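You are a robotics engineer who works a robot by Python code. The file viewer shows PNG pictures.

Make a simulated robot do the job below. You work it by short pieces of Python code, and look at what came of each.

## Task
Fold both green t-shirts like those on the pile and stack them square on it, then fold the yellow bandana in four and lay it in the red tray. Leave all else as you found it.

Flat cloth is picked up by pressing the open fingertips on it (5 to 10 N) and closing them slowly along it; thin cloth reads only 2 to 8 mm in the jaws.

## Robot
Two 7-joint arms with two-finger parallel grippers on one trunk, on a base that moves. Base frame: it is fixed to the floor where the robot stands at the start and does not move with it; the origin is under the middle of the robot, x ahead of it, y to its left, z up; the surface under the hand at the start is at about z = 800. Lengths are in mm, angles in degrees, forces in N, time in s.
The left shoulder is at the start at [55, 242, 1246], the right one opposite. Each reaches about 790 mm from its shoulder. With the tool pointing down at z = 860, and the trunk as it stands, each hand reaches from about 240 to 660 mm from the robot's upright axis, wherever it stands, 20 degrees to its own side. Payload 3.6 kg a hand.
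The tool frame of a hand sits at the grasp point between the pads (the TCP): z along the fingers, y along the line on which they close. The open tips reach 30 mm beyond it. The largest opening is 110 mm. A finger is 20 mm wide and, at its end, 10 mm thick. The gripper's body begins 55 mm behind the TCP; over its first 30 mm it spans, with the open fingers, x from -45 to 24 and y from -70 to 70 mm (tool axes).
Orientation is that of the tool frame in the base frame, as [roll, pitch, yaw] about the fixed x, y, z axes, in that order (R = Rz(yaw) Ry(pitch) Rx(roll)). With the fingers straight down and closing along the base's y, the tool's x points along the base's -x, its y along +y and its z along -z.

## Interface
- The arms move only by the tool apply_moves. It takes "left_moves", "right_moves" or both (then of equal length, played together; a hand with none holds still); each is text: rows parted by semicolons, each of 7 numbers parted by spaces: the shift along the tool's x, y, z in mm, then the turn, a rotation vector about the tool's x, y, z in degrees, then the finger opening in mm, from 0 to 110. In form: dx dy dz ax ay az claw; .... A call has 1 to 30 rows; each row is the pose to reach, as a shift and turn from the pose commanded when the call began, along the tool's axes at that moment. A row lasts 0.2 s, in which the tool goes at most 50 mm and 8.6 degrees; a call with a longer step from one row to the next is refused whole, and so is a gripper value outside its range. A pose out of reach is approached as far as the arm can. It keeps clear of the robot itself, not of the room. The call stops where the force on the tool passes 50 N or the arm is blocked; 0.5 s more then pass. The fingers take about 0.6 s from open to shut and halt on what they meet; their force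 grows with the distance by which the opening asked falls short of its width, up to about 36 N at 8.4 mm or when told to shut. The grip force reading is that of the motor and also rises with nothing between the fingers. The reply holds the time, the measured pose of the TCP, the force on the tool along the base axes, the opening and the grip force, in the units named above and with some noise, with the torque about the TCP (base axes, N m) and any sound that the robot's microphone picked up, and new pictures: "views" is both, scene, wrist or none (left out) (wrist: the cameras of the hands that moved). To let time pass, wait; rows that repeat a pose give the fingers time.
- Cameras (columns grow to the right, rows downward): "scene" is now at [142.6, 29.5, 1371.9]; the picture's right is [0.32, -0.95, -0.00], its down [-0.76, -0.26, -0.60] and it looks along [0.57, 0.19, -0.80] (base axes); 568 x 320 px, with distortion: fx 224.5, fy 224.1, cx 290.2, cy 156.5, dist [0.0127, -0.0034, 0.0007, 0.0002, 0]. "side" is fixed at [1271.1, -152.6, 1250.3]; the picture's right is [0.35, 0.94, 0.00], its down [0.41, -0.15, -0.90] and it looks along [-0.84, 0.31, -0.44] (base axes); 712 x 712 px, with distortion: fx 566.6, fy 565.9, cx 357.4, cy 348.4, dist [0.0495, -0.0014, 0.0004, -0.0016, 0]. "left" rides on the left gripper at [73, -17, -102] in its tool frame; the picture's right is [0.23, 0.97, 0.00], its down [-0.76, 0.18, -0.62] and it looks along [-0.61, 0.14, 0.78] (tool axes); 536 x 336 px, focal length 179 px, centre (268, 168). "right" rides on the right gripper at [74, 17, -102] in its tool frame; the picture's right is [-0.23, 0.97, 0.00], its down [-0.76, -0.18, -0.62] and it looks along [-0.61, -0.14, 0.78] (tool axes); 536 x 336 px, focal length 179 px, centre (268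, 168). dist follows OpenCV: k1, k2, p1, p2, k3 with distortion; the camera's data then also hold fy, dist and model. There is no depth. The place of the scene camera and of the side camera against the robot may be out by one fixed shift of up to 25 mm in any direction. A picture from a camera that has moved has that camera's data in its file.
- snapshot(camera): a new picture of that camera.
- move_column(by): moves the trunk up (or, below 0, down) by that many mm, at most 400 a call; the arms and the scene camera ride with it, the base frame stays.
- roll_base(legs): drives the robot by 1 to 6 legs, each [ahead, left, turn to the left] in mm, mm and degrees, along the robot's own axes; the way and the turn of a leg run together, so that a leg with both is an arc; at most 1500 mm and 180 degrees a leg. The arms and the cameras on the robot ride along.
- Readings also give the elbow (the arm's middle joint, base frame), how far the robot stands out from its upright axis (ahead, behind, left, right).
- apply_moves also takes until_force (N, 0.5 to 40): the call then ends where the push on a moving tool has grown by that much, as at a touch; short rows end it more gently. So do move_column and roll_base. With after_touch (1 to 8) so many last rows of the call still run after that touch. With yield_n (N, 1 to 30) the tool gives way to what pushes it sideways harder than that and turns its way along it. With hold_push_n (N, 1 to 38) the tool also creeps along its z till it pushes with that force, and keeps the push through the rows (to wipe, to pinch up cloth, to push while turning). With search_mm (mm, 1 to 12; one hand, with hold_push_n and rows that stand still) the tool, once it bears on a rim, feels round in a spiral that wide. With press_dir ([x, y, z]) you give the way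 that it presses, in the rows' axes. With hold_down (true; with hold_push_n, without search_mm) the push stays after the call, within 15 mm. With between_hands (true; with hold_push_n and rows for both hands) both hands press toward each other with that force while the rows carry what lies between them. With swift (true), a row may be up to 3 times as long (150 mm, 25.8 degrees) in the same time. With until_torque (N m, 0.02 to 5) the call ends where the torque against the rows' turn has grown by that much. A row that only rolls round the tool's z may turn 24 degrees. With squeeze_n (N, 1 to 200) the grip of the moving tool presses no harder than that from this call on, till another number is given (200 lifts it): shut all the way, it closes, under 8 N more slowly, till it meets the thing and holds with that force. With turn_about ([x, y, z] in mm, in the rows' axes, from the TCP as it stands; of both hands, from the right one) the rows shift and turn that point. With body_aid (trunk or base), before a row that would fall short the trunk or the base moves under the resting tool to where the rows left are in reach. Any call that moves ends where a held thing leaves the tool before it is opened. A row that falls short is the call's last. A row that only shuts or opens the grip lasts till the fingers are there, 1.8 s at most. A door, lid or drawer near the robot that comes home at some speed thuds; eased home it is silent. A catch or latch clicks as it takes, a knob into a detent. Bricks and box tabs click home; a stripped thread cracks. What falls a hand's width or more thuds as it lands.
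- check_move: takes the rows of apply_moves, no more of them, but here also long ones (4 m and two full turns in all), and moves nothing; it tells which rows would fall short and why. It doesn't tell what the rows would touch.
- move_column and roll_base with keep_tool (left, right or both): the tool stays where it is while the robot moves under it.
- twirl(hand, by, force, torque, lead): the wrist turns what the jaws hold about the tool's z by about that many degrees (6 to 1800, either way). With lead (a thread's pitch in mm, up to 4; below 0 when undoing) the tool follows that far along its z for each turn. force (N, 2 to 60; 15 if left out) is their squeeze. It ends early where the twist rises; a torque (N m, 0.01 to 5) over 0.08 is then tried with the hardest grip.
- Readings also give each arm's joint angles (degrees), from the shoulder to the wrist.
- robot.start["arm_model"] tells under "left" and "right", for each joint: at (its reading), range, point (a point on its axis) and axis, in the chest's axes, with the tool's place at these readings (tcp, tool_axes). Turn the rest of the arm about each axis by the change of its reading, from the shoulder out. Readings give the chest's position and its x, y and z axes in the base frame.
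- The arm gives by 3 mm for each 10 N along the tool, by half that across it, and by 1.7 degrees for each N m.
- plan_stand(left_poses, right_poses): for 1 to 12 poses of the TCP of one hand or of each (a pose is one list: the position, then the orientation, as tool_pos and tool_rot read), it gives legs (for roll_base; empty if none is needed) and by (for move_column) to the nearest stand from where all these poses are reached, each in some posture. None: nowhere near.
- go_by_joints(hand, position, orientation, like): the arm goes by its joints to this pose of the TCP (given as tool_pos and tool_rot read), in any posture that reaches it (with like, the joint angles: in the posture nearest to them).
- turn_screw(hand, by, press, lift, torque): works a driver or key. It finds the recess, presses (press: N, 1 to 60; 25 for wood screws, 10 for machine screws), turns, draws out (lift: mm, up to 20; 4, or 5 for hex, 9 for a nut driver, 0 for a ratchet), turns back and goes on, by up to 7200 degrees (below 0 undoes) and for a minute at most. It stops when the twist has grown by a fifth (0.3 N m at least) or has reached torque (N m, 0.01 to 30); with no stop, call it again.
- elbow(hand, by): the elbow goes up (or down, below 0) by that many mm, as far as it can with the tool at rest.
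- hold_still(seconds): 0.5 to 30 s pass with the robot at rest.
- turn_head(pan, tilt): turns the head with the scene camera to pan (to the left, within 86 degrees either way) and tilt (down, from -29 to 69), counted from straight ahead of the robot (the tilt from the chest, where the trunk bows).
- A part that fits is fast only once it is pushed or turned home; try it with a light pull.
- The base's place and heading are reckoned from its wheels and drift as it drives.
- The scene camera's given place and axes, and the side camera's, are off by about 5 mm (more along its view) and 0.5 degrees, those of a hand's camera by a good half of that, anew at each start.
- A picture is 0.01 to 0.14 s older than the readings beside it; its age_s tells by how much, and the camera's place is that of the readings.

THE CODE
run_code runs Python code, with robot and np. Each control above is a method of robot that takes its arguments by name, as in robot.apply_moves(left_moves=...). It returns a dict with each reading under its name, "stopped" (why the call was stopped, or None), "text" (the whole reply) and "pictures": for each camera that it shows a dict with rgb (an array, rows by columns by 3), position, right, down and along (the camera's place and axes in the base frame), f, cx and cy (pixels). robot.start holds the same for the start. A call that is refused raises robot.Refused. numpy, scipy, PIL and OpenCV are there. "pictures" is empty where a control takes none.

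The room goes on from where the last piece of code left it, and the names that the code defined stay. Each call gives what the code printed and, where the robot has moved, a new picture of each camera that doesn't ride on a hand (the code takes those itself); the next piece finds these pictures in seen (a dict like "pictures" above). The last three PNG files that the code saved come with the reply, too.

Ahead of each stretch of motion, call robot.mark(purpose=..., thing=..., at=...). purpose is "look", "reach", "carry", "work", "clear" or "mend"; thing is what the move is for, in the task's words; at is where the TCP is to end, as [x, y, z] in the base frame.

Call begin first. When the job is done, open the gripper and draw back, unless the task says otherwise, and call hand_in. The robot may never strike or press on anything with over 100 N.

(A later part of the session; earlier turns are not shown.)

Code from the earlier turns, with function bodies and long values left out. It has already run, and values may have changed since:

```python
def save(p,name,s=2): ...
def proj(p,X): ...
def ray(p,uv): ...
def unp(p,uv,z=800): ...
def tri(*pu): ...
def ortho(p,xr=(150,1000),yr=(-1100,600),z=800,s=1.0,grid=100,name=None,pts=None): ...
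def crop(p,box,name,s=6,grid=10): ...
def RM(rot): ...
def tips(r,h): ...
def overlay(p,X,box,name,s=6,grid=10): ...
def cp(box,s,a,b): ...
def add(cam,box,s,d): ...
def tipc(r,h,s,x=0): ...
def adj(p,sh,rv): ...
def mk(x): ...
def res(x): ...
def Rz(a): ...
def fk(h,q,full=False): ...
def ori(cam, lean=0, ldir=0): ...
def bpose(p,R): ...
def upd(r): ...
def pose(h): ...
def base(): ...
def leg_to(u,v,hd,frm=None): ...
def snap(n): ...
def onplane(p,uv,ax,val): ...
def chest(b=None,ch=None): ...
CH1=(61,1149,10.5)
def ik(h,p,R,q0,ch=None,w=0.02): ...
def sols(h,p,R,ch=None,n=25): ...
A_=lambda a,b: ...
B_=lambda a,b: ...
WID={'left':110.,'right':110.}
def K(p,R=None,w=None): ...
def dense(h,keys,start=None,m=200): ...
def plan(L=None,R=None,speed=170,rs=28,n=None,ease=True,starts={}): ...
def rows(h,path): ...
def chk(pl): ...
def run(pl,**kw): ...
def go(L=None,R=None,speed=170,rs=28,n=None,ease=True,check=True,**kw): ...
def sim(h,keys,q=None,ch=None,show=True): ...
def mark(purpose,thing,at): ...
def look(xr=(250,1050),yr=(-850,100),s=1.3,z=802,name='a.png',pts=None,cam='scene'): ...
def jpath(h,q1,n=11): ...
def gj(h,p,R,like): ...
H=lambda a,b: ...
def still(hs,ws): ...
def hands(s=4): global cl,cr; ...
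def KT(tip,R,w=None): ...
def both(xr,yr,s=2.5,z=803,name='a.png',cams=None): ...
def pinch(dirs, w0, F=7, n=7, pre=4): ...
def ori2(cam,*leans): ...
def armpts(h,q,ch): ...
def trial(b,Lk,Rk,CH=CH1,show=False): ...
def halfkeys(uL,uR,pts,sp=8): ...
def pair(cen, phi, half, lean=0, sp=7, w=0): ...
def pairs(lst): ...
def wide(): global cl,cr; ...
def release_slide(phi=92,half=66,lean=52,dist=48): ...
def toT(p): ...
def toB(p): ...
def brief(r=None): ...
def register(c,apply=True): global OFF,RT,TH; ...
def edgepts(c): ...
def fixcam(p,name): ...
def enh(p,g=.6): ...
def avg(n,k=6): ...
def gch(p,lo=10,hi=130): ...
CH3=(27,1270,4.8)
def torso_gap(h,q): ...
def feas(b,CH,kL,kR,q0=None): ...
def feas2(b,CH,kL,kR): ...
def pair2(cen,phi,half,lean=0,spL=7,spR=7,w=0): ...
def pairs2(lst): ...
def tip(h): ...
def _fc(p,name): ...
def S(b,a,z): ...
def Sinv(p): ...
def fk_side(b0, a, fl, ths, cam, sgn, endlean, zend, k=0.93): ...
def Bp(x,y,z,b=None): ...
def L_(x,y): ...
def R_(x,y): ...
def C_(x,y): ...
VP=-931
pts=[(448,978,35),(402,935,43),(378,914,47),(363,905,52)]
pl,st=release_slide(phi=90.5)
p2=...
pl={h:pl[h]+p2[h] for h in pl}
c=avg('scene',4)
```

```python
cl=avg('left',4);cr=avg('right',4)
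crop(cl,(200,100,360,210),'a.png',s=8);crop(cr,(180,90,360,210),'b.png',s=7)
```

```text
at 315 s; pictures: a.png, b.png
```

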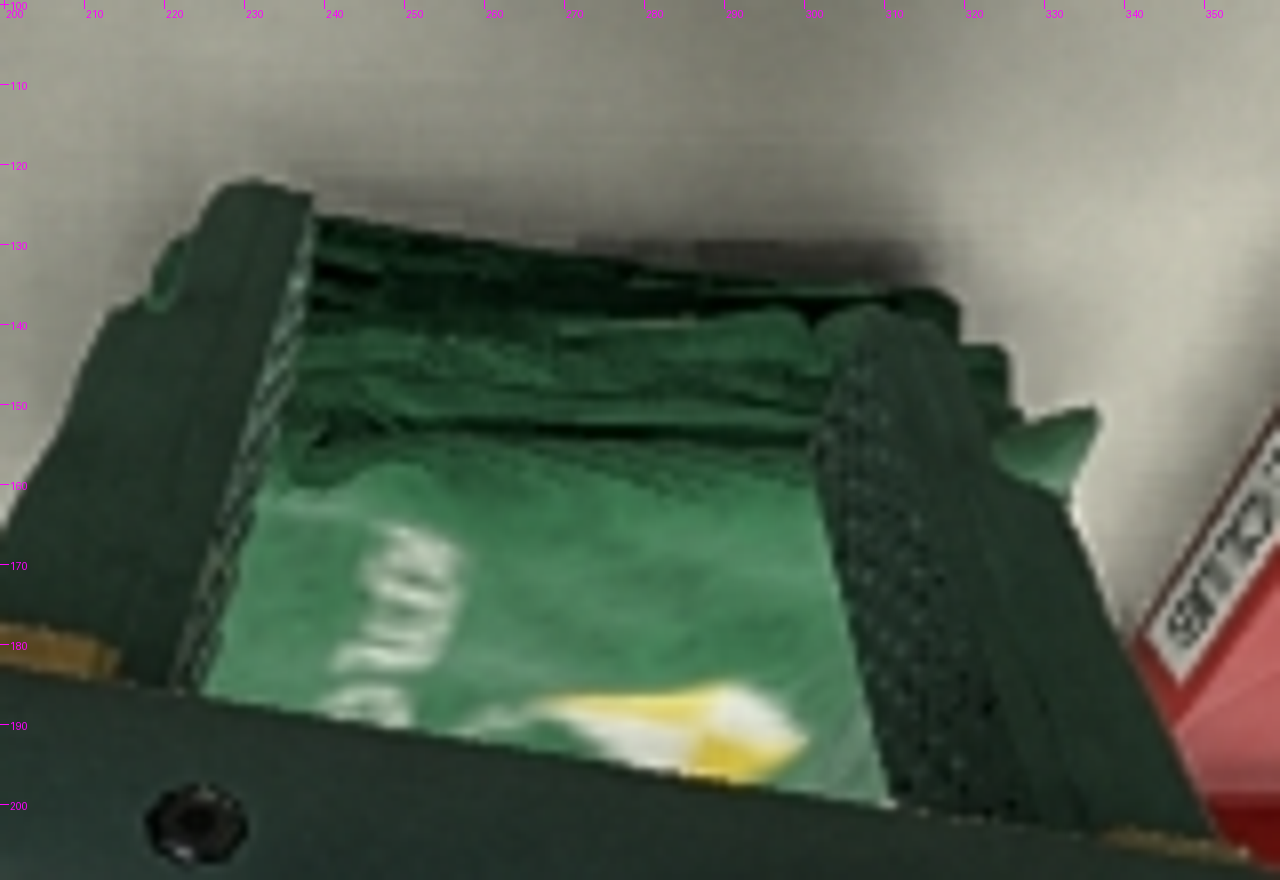

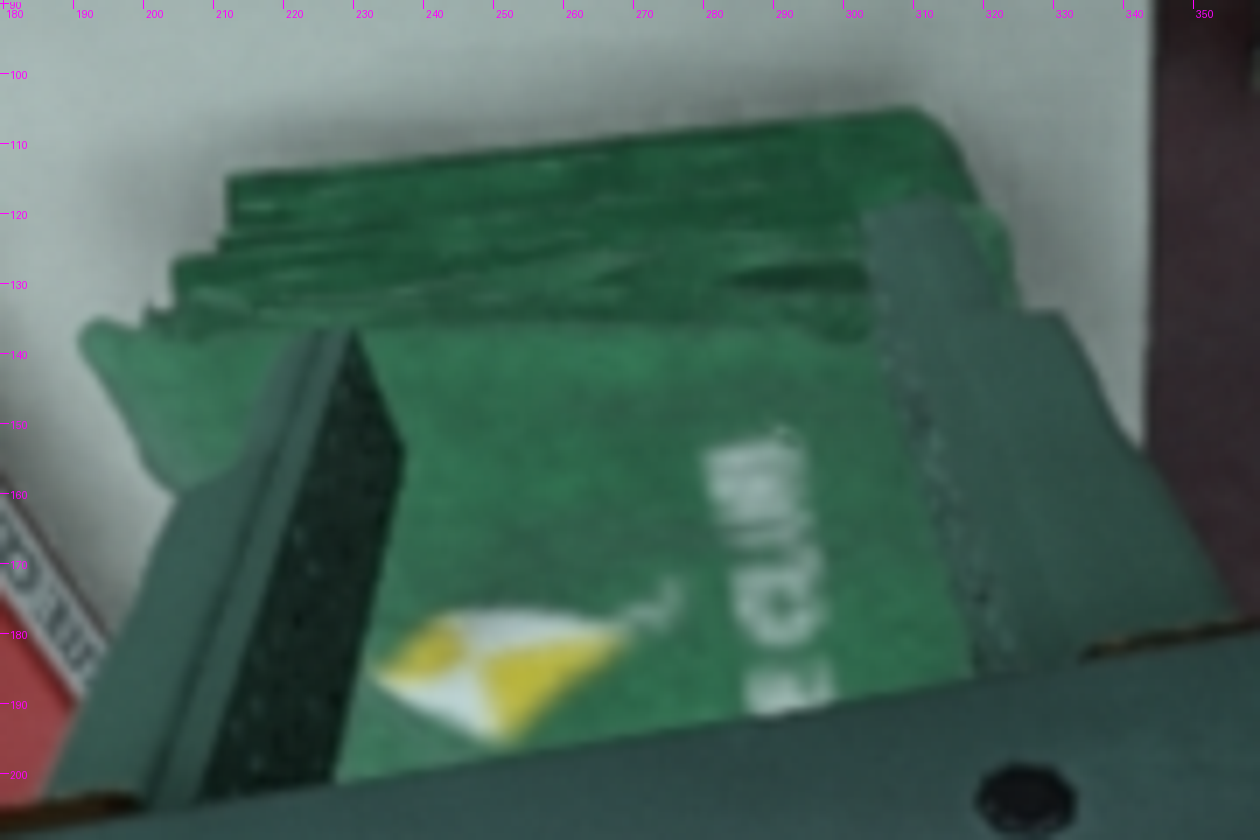

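```python
print('far-left',tri((cl,(336.3,151)),(c,(266,156.3))))
print('far-right',tri((cr,(191,137.5)),(c,(329,158))))
print('kite top',tri((cl,(299.5,191.5)),(cr,(233,186)),(c,(295.5,164.5))))
print('kite tip',tri((cl,(265,187)),(cr,(269.5,179.5)),(c,(295.7,187.8))))
print('near-left',tri((cl,(233,159)),(c,(259.5,212))))
for px in [(211.5,114.5),(310,104.5)]: print('bottom right side',onplane(cr,px,2,800))
print('bottom left far',onplane(cl,(317,135.5),2,803))
print('pile near bottom',onplane(c,(300,238),2,805),onplane(c,(300,238),2,830))
print('shirt1 near',onplane(c,(300,233),2,868),'shirt2 near',onplane(c,(300,220),2,895),onplane(c,(300,220),2,905))
```

```text
far-left (array([ 559. , -834.1,  881.7]), array([4., 4.]))
far-right (array([  555. , -1034.1,   887.3]), array([1., 1.]))
kite top (array([ 501.8, -926. ,  909.1]), array([4.2, 2.4, 2.2]))
kite tip (array([ 426.7, -926.4,  897.4]), array([2.4, 1. , 1.5]))
near-left (array([ 347.1, -841.3,  916.7]), array([5.5, 5.5]))
bottom right side [  550.4 -1038.9   800. ]
bottom right side [  339.9 -1025.4   800. ]
bottom left far [ 548.  -842.2  803. ]
pile near bottom [ 329.8 -939.8  805. ] [ 318.1 -938.5  830. ]
shirt1 near [ 313.1 -937.   868. ] shirt2 near [ 333.1 -936.5  895. ] [ 327.6 -936.   905. ]
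at 315 s; pictures: none, as the robot has not moved
```

```python
s=avg('side',8);crop(s,(535,350,712,555),'a.png',s=6)
print(s['position'],base())
```

```text
[1183.08 -472.44 1239.62] [ -83.5  -913.34   -0.31]
at 315 s; pictures: a.png
```

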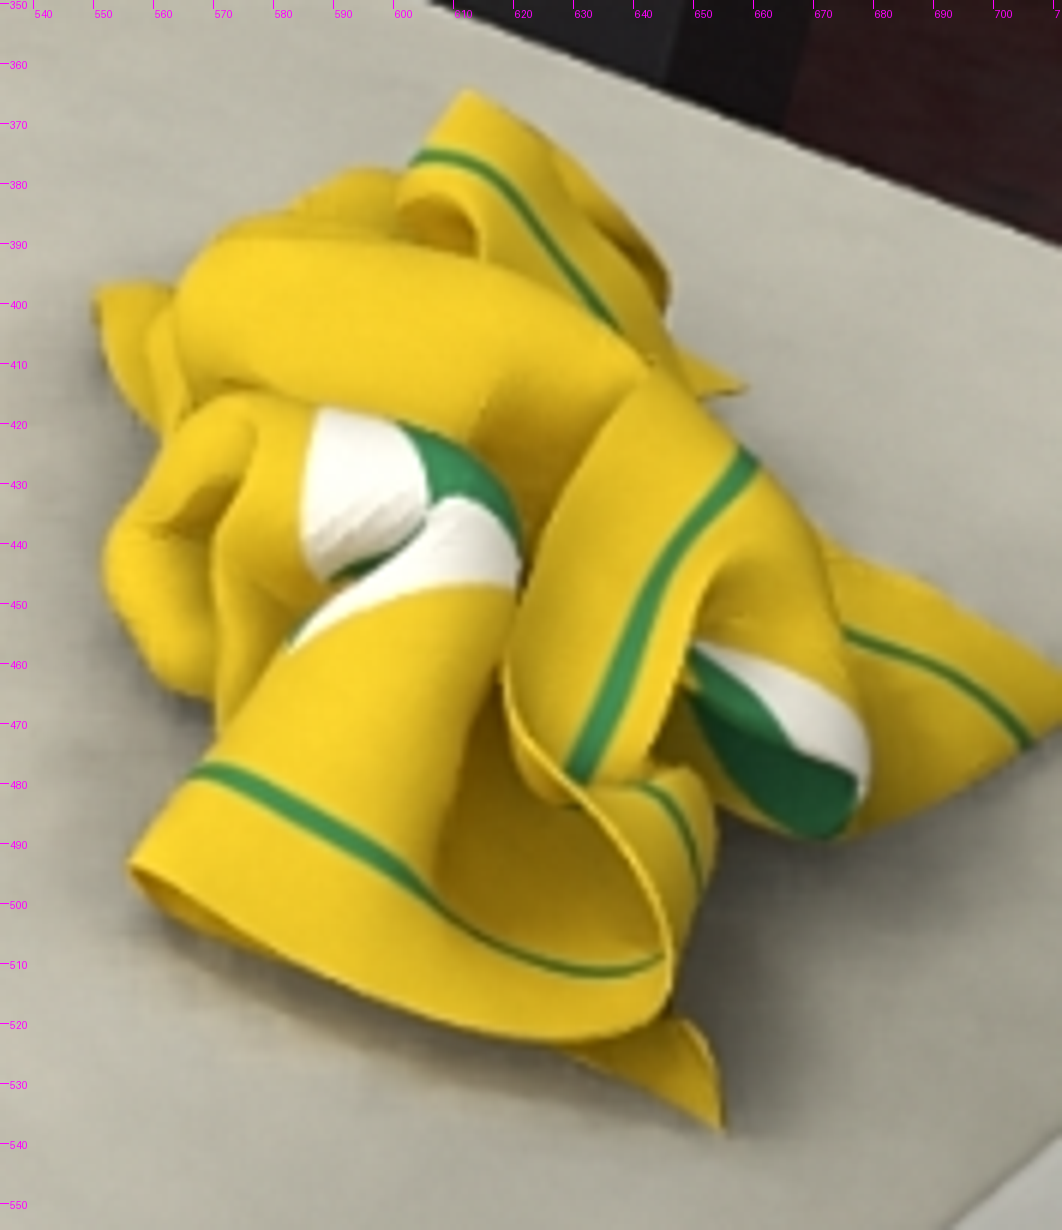

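```python
for px in[(655,538),(648,519),(625,523),(658,414),(550,398),(711,465),(556,494),(612,365)]: print(px,onplane(s,px,2,803),onplane(s,px,2,830))
```

```text
(655, 538) [994.5  42.6 803. ] [1006.2   10.7  830. ]
(648, 519) [975.3  63.4 803. ] [988.2  30.3 830. ]
(625, 523) [964.8  37.4 803. ] [978.3   5.9 830. ]
(658, 414) [868.1 277.1 803. ] [887.6 230.8 830. ]
(550, 398) [752.9 189.6 803. ] [779.5 148.7 830. ]
(711, 465) [967.2 216.7 803. ] [980.5 174.1 830. ]
(556, 494) [893.7  16.  803. ] [911.6 -14.2 830. ]
(612, 365) [743.6 362.  803. ] [770.8 310.4 830. ]
at 315 s; pictures: none, as the robot has not moved
```

```python
mark('reach','yellow bandana',[765,180,900])
r=upd(robot.roll_base(legs=[leg_to(120,30,0)]));brief(r)
c=avg('scene',6);register(c);c=avg('scene',6);print(base())
px=proj(c,np.array([[880,150,830.]]))[0];print(px)
x0,y0=int(px[0])-70,int(px[1])-45
crop(c,(x0,y0,x0+140,y0+90),'a.png',s=9);wide()
```

```text
left [ 567.7  209.9 1050.2] z [ 0.18  0.   -0.98] x [-0.  1.  0.] w 58.9 g 0.0 F [ 0.3 -0.1 -0.4] q [  89   43  -89  115  108 -104   14] el [ 414.  473. 1245.]
right [ 569.8 -129.6 1049.5] z [ 0.17 -0.   -0.99] x [ 0.01 -1.    0.  ] w 58.9 g 0.0 F [0.2 0.2 0. ] q [  92   43  -93  114  108 -101   13] el [ 418. -393. 1256.]
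t 320.6 base [118.6  38.8  -0. ] chest [ 149.   39. 1270.] bow 4.8
reg [  1.99 -18.82   0.49] {'near': (0, 0.0), 'far': (22, 0.1), 'left': (16, 0.1), 'right': (0, 0.0)}
[120.24  20.95   0.48]
[259.24 144.67]
at 321 s; pictures: scene, side, a.png, h.png
```

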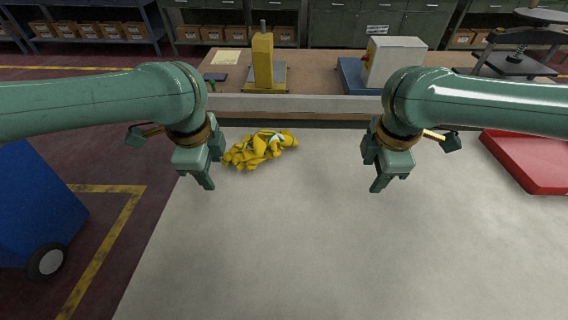

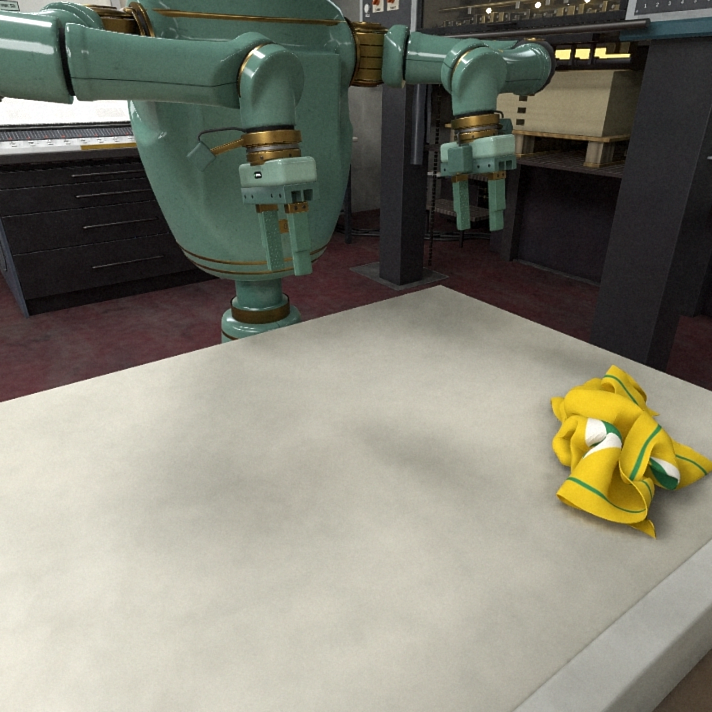

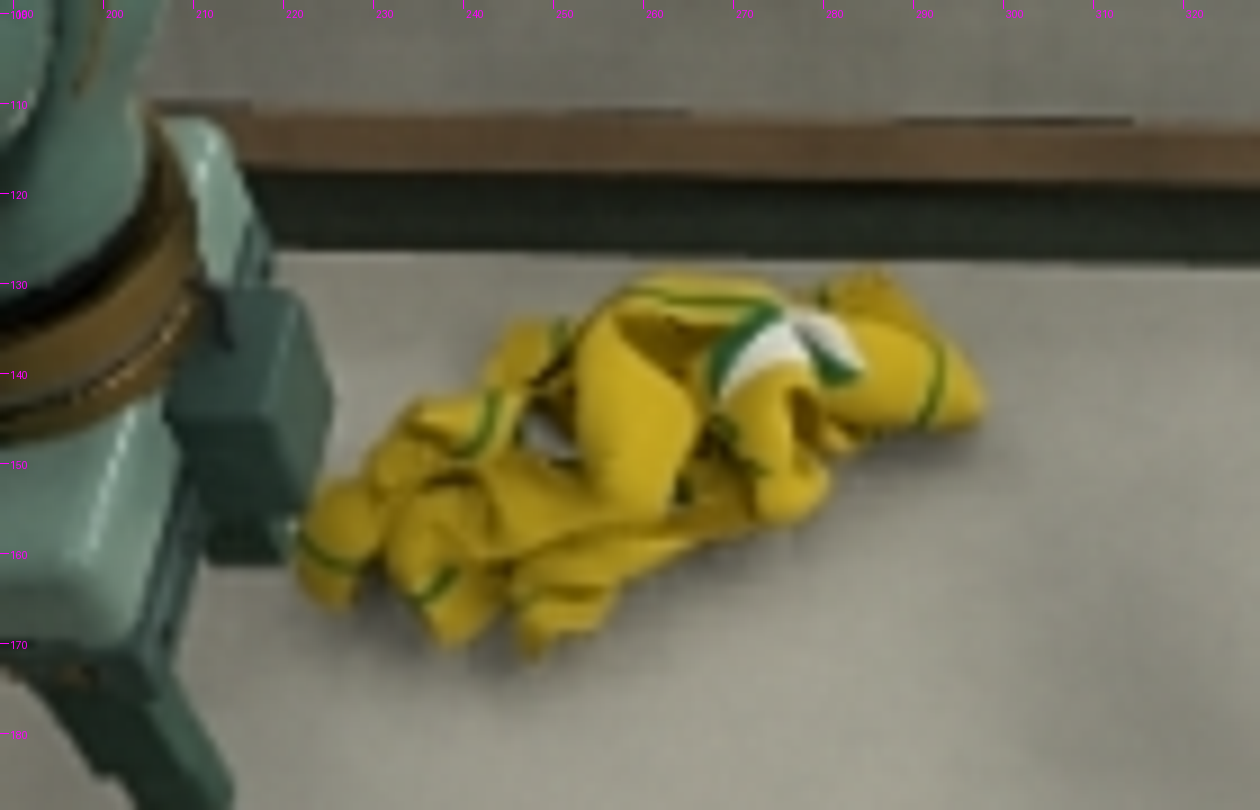

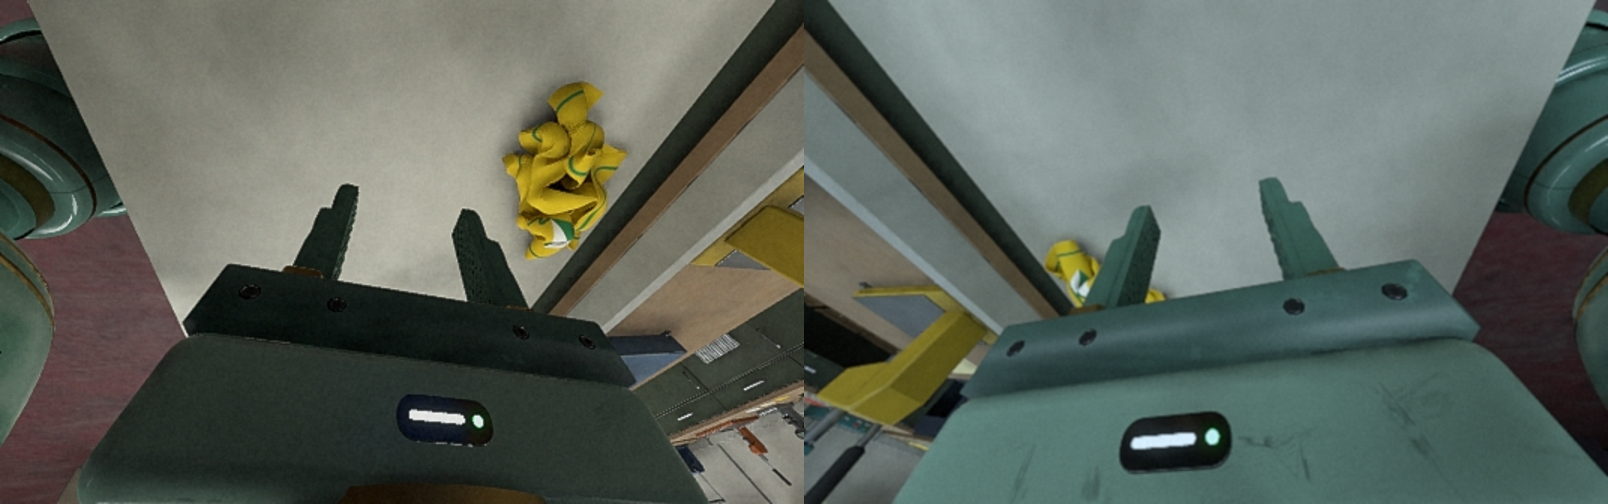

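```python
cl=avg('left',8);crop(cl,(325,45,430,185),'a.png',s=8)
ortho(cl,xr=(720,1030),yr=(-20,340),z=830,s=3,grid=25,name='b.png')
```

```text
at 321 s; pictures: a.png, b.png
```

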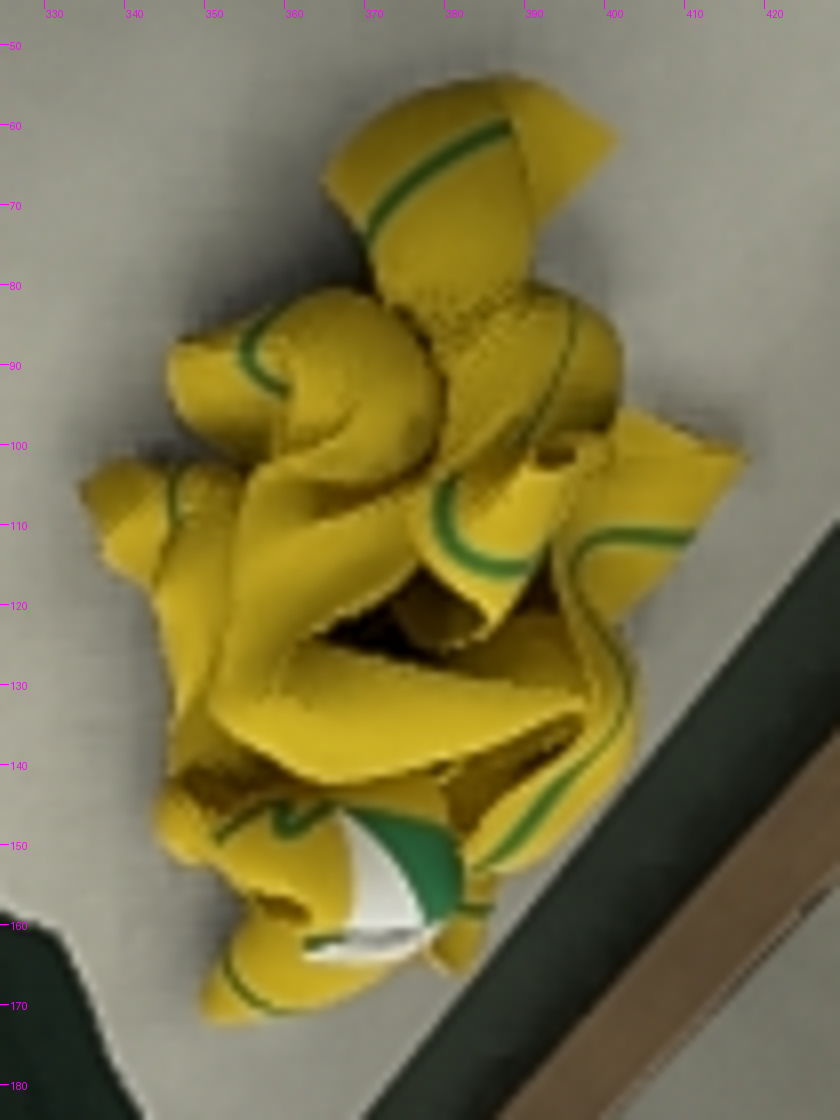

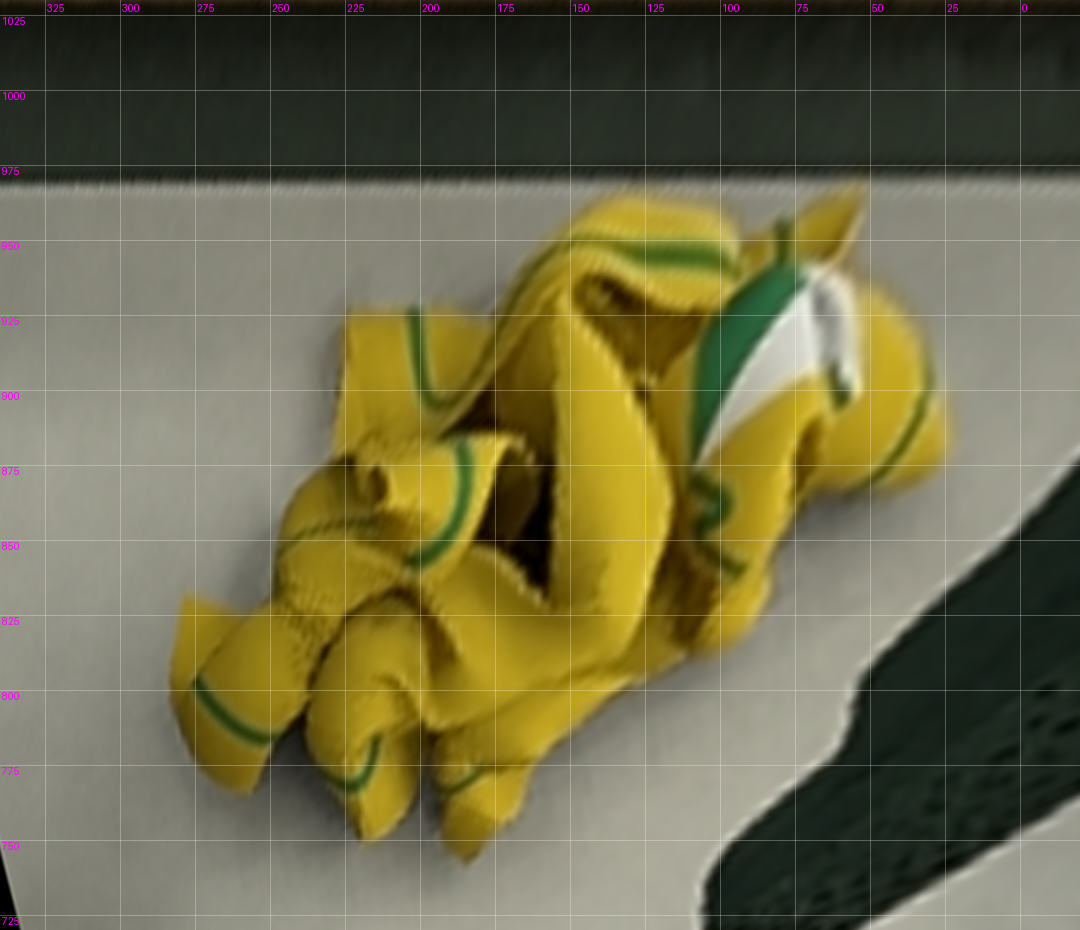

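```python
s=avg('side',6)
print('C1',tri((cl,(402,61.7)),(s,(658.5,414))),onplane(cl,(402,61.7),2,803))
print('edge1 end',onplane(cl,(387,54),2,803),'edge2 end',onplane(cl,(392,72),2,803))
print('loop tip',tri((cl,(365,67)),(c,(226,166))))
print('C2',tri((cl,(383,166)),(s,(655,538))),tri((c,(285.5,128.5)),(s,(655,538))))
print('near tip',tri((cl,(334.5,105)),(c,(248,171.5)),(s,(550,398))))
for CH in (CH3,(47,1200,8),CH1):
    for l in (20,30,40):
        k=KT([852,272,803],ori(0,l,0),40);q,e,a,el=ik('left',k[0],k[1],np.array([85,10,-85,50,100,-100,-80.]),chest(base(),CH));print(CH,l,q.round(),round(e,1))
```

```text
C1 (array([864.6, 281.7, 798.2]), array([2.6, 2.6])) [857.2 279.9 803. ]
edge1 end [816.8 283.9 803. ] edge2 end [848.9 260.1 803. ]
loop tip (array([779.9, 255.4, 815.4]), array([2.5, 2.5]))
C2 (array([996.6,  38.9, 806.9]), array([0.9, 0.9])) (array([997.9,  50.4, 807.1]), array([9.3, 9.3]))
near tip (array([760. , 177.9, 810.2]), array([3.9, 3.7, 0.5]))
(27, 1270, 4.8) 20 [  69.    5.  -69.   11.   78.  -52. -160.] 52.3
(27, 1270, 4.8) 30 [  67.    5.  -67.   11.   70.  -40. -162.] 33.2
(27, 1270, 4.8) 40 [  65.    6.  -84.   11.   77.  -25. -160.] 18.2
(47, 1200, 8) 20 [  78.    5.  -72.   11.   85.  -62. -157.] 15.2
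(47, 1200, 8) 30 [  77.   15.  -87.   31.   83.  -50. -144.] 0.0
(47, 1200, 8) 40 [  77.   23.  -95.   47.   64.  -39. -124.] 0.0
(61, 1149, 10.5) 20 [  85.   15.  -81.   30.   92.  -71. -143.] 0.0
(61, 1149, 10.5) 30 [  83.   25.  -85.   52.   79.  -61. -130.] 0.0
(61, 1149, 10.5) 40 [  81.   31.  -89.   63.   62.  -51. -117.] 0.0
at 321 s; pictures: none, as the robot has not moved
```

```python
mark('reach','yellow bandana: free corner',[835,272,830])
r=upd(robot.move_column(by=-72));brief(r);print(r['stands out'])
go(L=[KT([700,240,935],ori(50,18,0),46),KT([835,274,865],ori(0,33,0),42)],speed=220,rs=35)
cl=avg('left',6);crop(cl,(170,40,370,230),'a.png',s=5)
ortho(cl,xr=(760,920),yr=(200,340),z=802,s=6,grid=10,name='b.png')
```

```text
left [567.4 195.3 979. ] z [ 0.18  0.   -0.98] x [-0.01  1.    0.  ] w 58.9 g 0.0 F [ 0.2 -0.5 -0.1] q [  95   44  -92  119  108 -102   17] el [ 427.  463. 1183.]
right [ 572.1 -143.4  978.7] z [ 0.17  0.   -0.99] x [ 0.01 -1.    0.  ] w 58.9 g 0.1 F [ 0.   0.  -0.4] q [  96   44  -94  119  108 -100   16] el [ 439. -414. 1188.]
t 322.1 base [120.2  20.9   0.5] chest [ 169.   21. 1199.] bow 7.9
[500.0, 300.0, 500.0, 500.0]
15 rows: every row is in reach
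left [818.9 274.8 889.3] z [ 0.54 -0.   -0.84] x [0.84 0.   0.54] w 42.9 g 0.0 F [ 0.3 -0.2 -0.3] q [  78   29  -82   60   73  -62 -125] el [ 457.  393. 1104.]
right [ 572.7 -143.4  977.5] z [ 0.17  0.   -0.99] x [ 0.01 -1.    0.  ] w 58.9 g 0.1 F [-0.3 -0.  -0.4] q [  96   44  -94  118  108 -100   16] el [ 439. -414. 1188.]
t 325.8 base [120.2  20.9   0.5] chest [ 170.   21. 1199.] bow 7.9
at 326 s; pictures: scene, side, a.png, b.png
```

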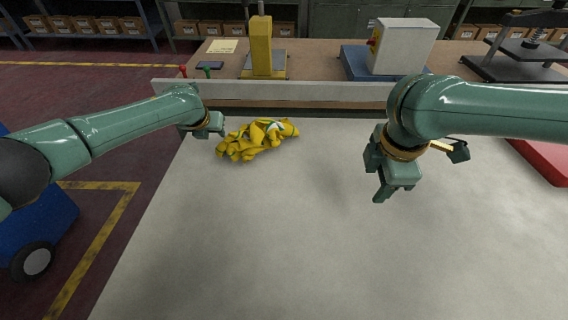

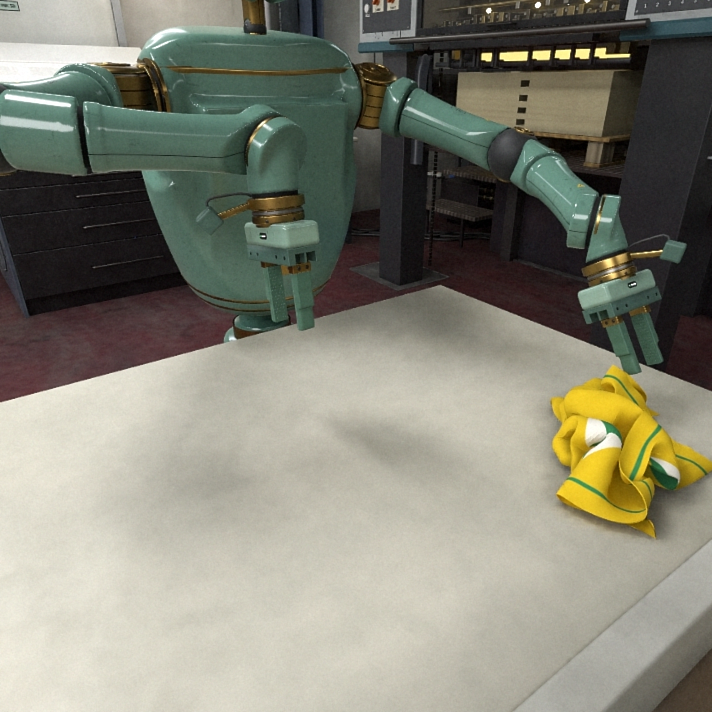

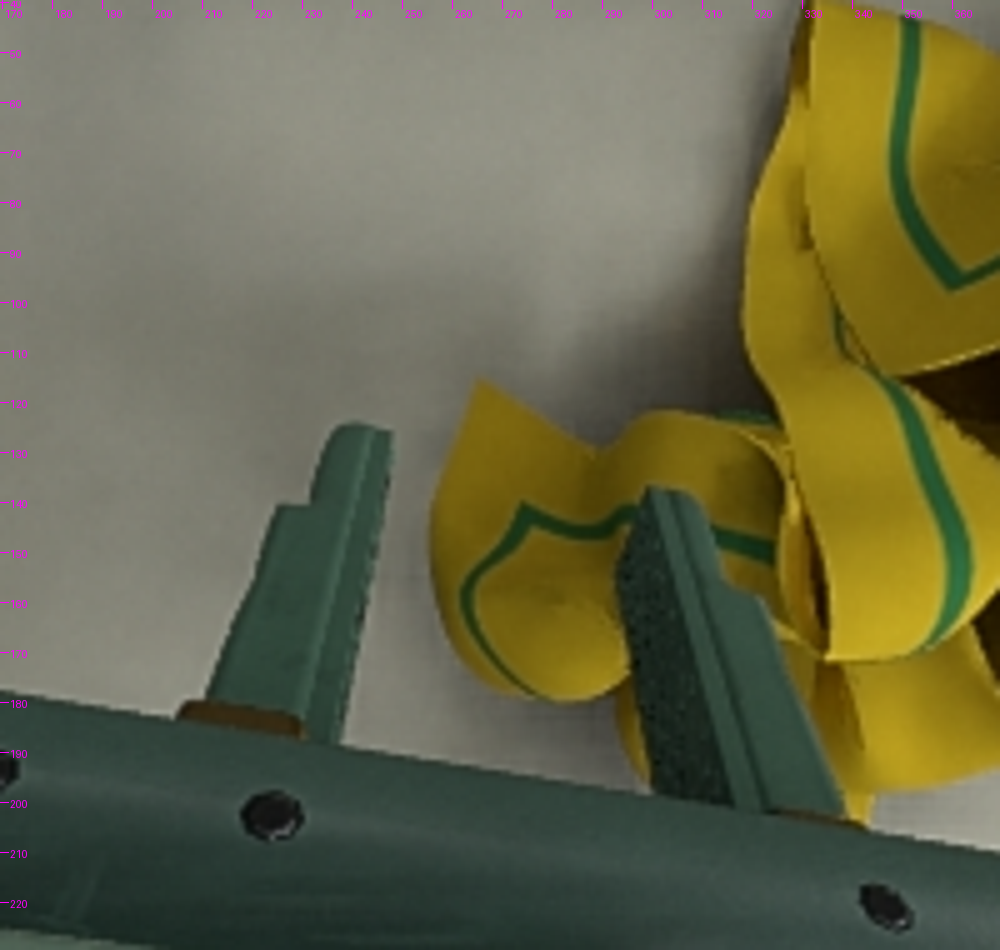

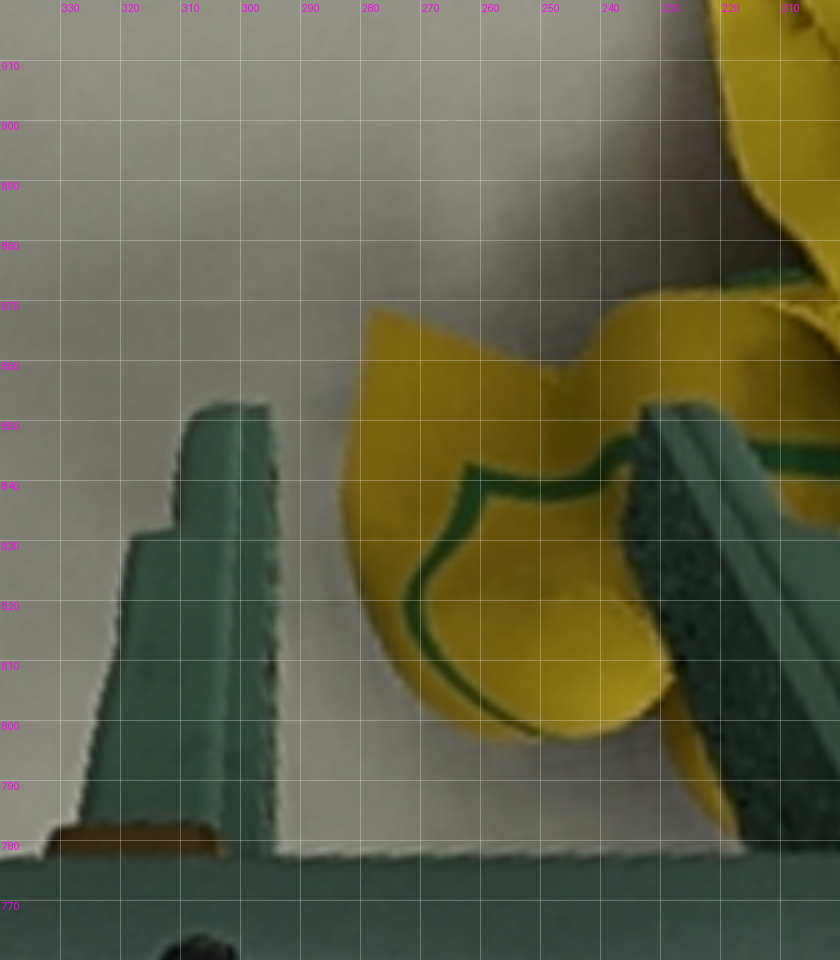

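```python
def pinch(dirs,w0,F=7,n=7,pre=4,down=False):
    pl={}
    for h,d in dirs.items():
        p,R=pose(h);d=np.array(d,float);w=w0[h] if isinstance(w0,dict) else w0
        ws=[w]*pre+list(np.linspace(w,0,n+1)[1:])+[0]
        pl[h]=[(p+d*min(w-x,w-4)/2,R,x) for x in ws]
    kw={}
    if down: kw['press_dir']=[round(float(a),3) for a in R.T@np.array([0,0,-1.])]
    r=upd(robot.apply_moves(**{h+'_moves':rows(h,p) for h,p in pl.items()},hold_push_n=F,**kw))
    for h in dirs: WID[h]=0.
    brief(r);return r
go(L=[KT([853,273,835],ori(0,32,0),42),KT([853,273,813],ori(0,32,0),42)],speed=110)
r=pinch({'left':[0,-1,0]},42,pre=5,down=True)
cl=avg('left',3);crop(cl,(170,40,370,230),'a.png',s=5);print(tip('left'))
```

```text
3 rows: every row is in reach
left [836.9 272.4 838.3] z [ 0.53 -0.   -0.85] x [ 0.85 -0.    0.53] w 42.9 g 0.0 F [ 0.2 -0.   0.2] q [  75   20  -80   41   73  -53 -138] el [ 467.  344. 1083.]
right [ 572.7 -143.4  977.5] z [ 0.17 -0.   -0.99] x [ 0.01 -1.    0.  ] w 58.9 g 0.0 F [ 0.2 -0.2 -0.1] q [  96   44  -94  118  108 -100   16] el [ 439. -414. 1188.]
t 326.8 base [120.2  20.9   0.5] chest [ 170.   21. 1199.] bow 7.9
left [837.1 254.5 833.8] z [ 0.53  0.   -0.85] x [0.85 0.   0.53] w 1.9 g 35.7 F [0.1 1.2 7.1] q [  75   17  -81   39   72  -53 -136] el [ 469.  330. 1080.]
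right [ 572.2 -143.6  977.7] z [ 0.17  0.   -0.99] x [ 0.01 -1.    0.  ] w 58.9 g 0.0 F [ 0.2 -0.  -0.2] q [  96   44  -94  118  108 -100   16] el [ 439. -414. 1188.]
t 329.7 base [120.2  20.9   0.5] chest [ 169.   21. 1199.] bow 7.9
[853.13 254.52 808.44]
at 330 s; pictures: scene, side, a.png
```

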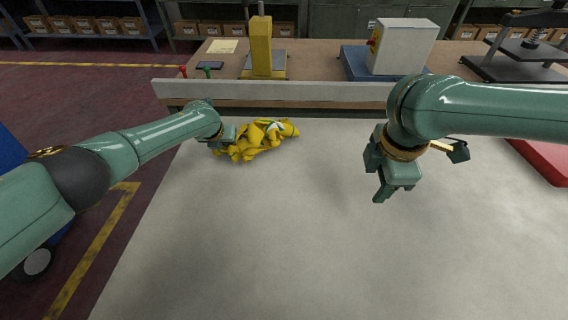

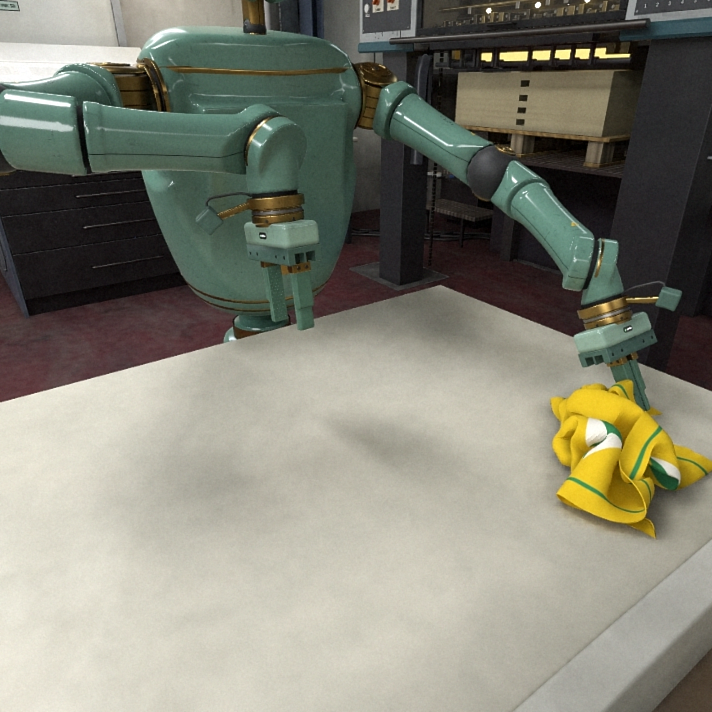

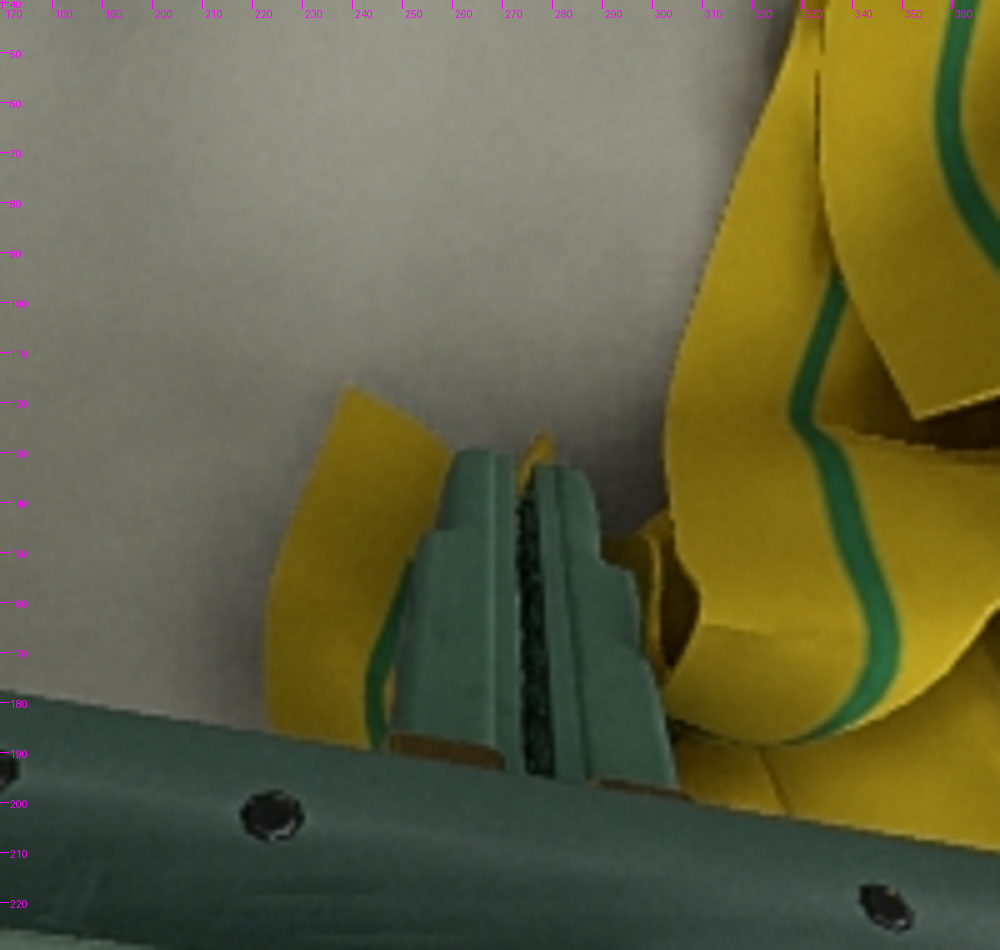

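```python
mark('carry','yellow bandana: lift by its corner to open it',[600,150,1400])
go(L=[KT([848,252,830],ori(0,32,0),0),KT([825,240,900],ori(0,32,0),0)],speed=110)
cl=avg('left',3);crop(cl,(170,40,370,230),'a.png',s=5);print(tip('left'))
s=avg('side',3);crop(s,(520,280,712,555),'b.png',s=4)
```

```text
5 rows: every row is in reach
left [809.1 238.8 922.9] z [ 0.53 -0.   -0.85] x [0.85 0.   0.53] w 1.9 g 35.8 F [ 0.2 -0.5 -0.2] q [  80   28  -80   66   74  -72 -117] el [ 462.  389. 1114.]
right [ 572.8 -143.5  977.4] z [ 0.17  0.   -0.99] x [ 0.01 -1.    0.  ] w 58.9 g 0.1 F [ 0.1 -0.  -0.3] q [  96   44  -94  118  108 -100   16] el [ 439. -414. 1188.]
t 331.2 base [120.2  20.9   0.5] chest [ 171.   21. 1199.] bow 7.9
[824.99 238.79 897.43]
at 331 s; pictures: scene, side, a.png, b.png
```

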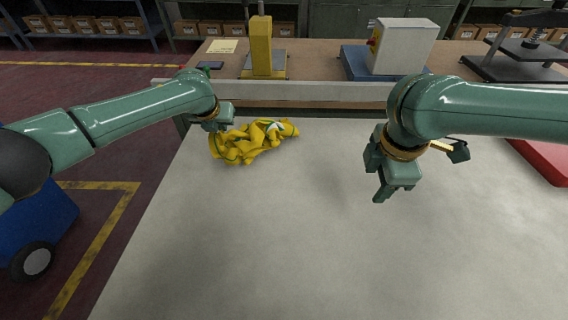

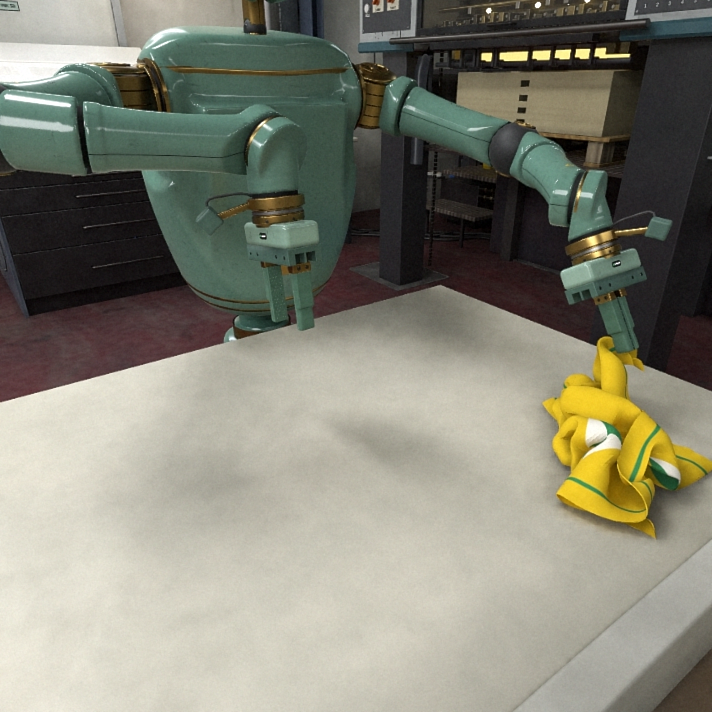

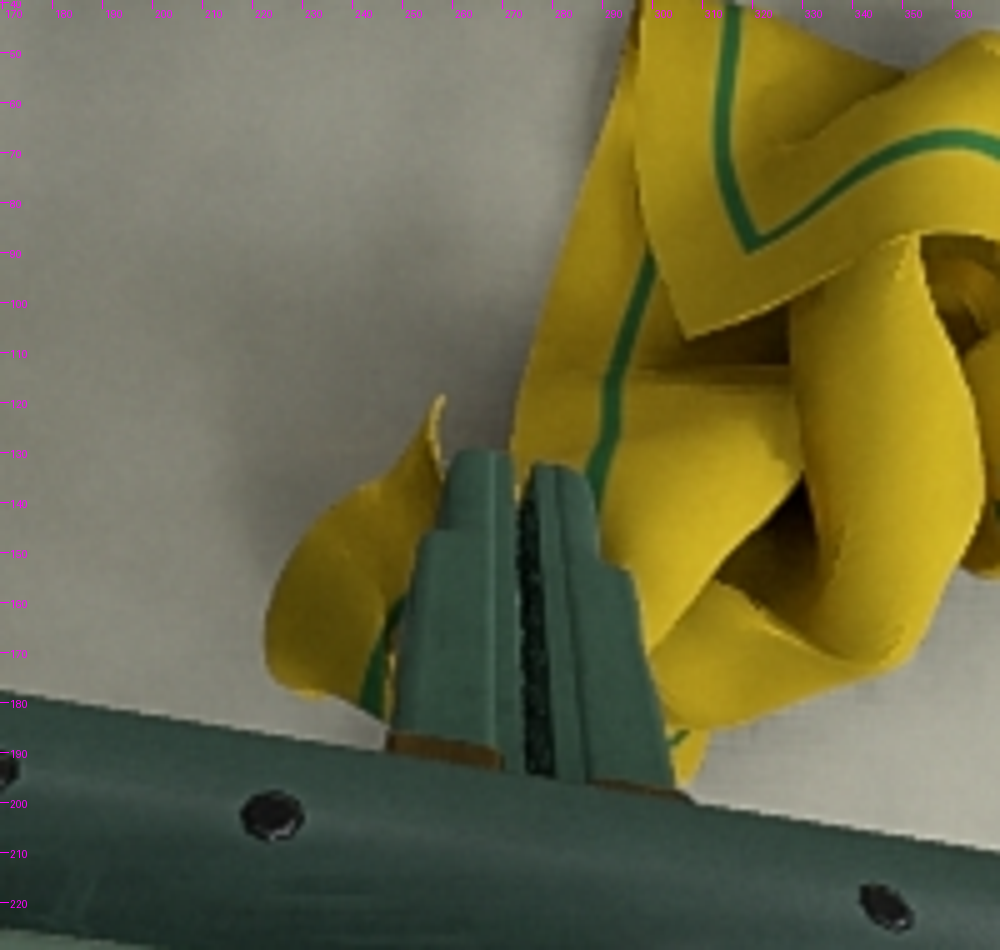

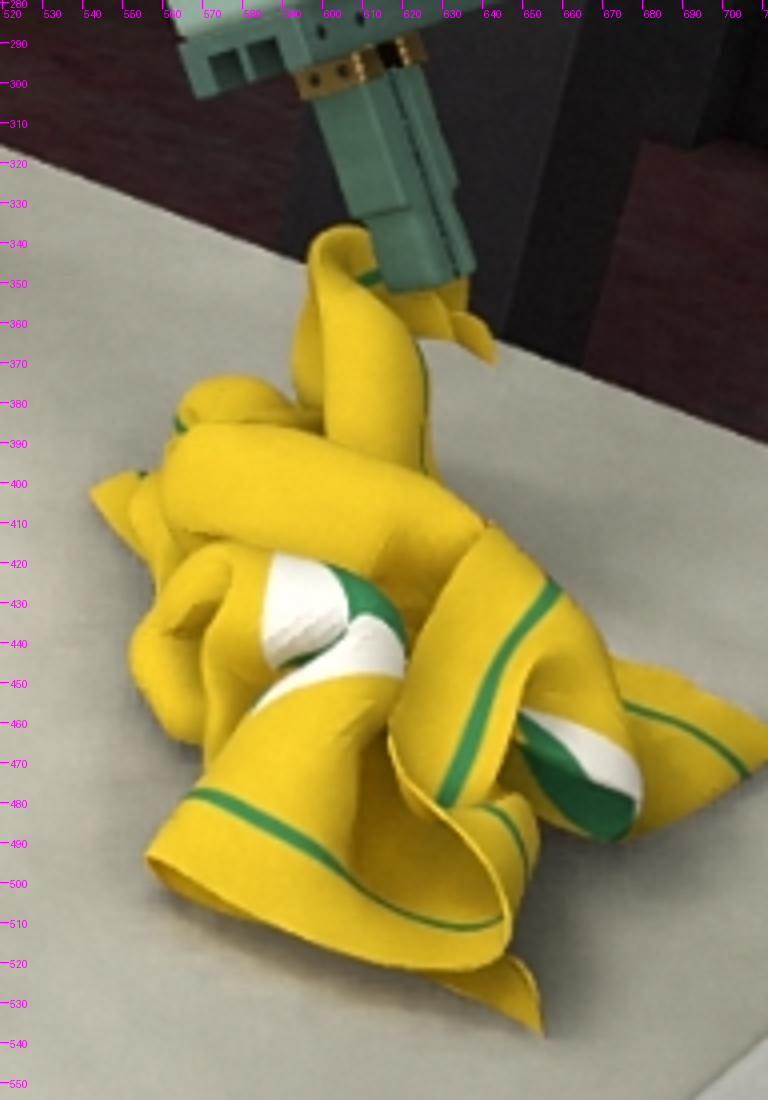

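```python
go(L=[KT([800,215,1010],ori(15,36,0),0),KT([710,165,1150],ori(45,42,-5),0),KT([600,115,1260],ori(75,48,-12),0)],speed=220,rs=30)
r=upd(robot.move_column(by=200));brief(r)
r=upd(robot.turn_head(pan=5,tilt=33))
c=avg('scene',4);s=avg('side',4);crop(c,(180,0,400,320),'a.png',s=3.4);crop(s,(330,0,712,520),'b.png',s=2.2,grid=20);print(tip('left'))
```

```text
16 rows: every row is in reach
left [ 579.1  119.3 1280.1] z [ 0.72 -0.15 -0.67] x [0.24 0.97 0.04] w 1.9 g 36.1 F [ 0.3  0.  -0.7] q [ 125   36  -76  120  115 -111   16] el [ 421.  425. 1326.]
right [ 572.6 -143.6  977.5] z [ 0.17  0.   -0.99] x [ 0.01 -1.    0.  ] w 58.9 g 0.1 F [ 0.3 -0.3 -0.3] q [  96   44  -94  119  108 -101   16] el [ 440. -414. 1187.]
t 334.9 base [120.2  20.9   0.5] chest [ 170.   21. 1198.] bow 7.9
left [ 580.   119.7 1479.3] z [ 0.72 -0.16 -0.67] x [0.25 0.97 0.04] w 1.9 g 36.0 F [ 0.2 -0.5 -0.9] q [ 121   35  -83  113  109 -100    6] el [ 378.  422. 1535.]
right [ 572.9 -143.8 1176.5] z [ 0.18  0.   -0.98] x [ 0.01 -1.    0.  ] w 58.9 g 0.0 F [-0.  -0.1 -0.4] q [ 90  41 -95 109 108 -98   9] el [ 408. -401. 1390.]
t 338.2 base [120.2  20.9   0.5] chest [ 130.   21. 1398.] bow 1.4
[ 600.89  114.83 1459.96]
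at 341 s; pictures: scene, side, a.png, b.png
```

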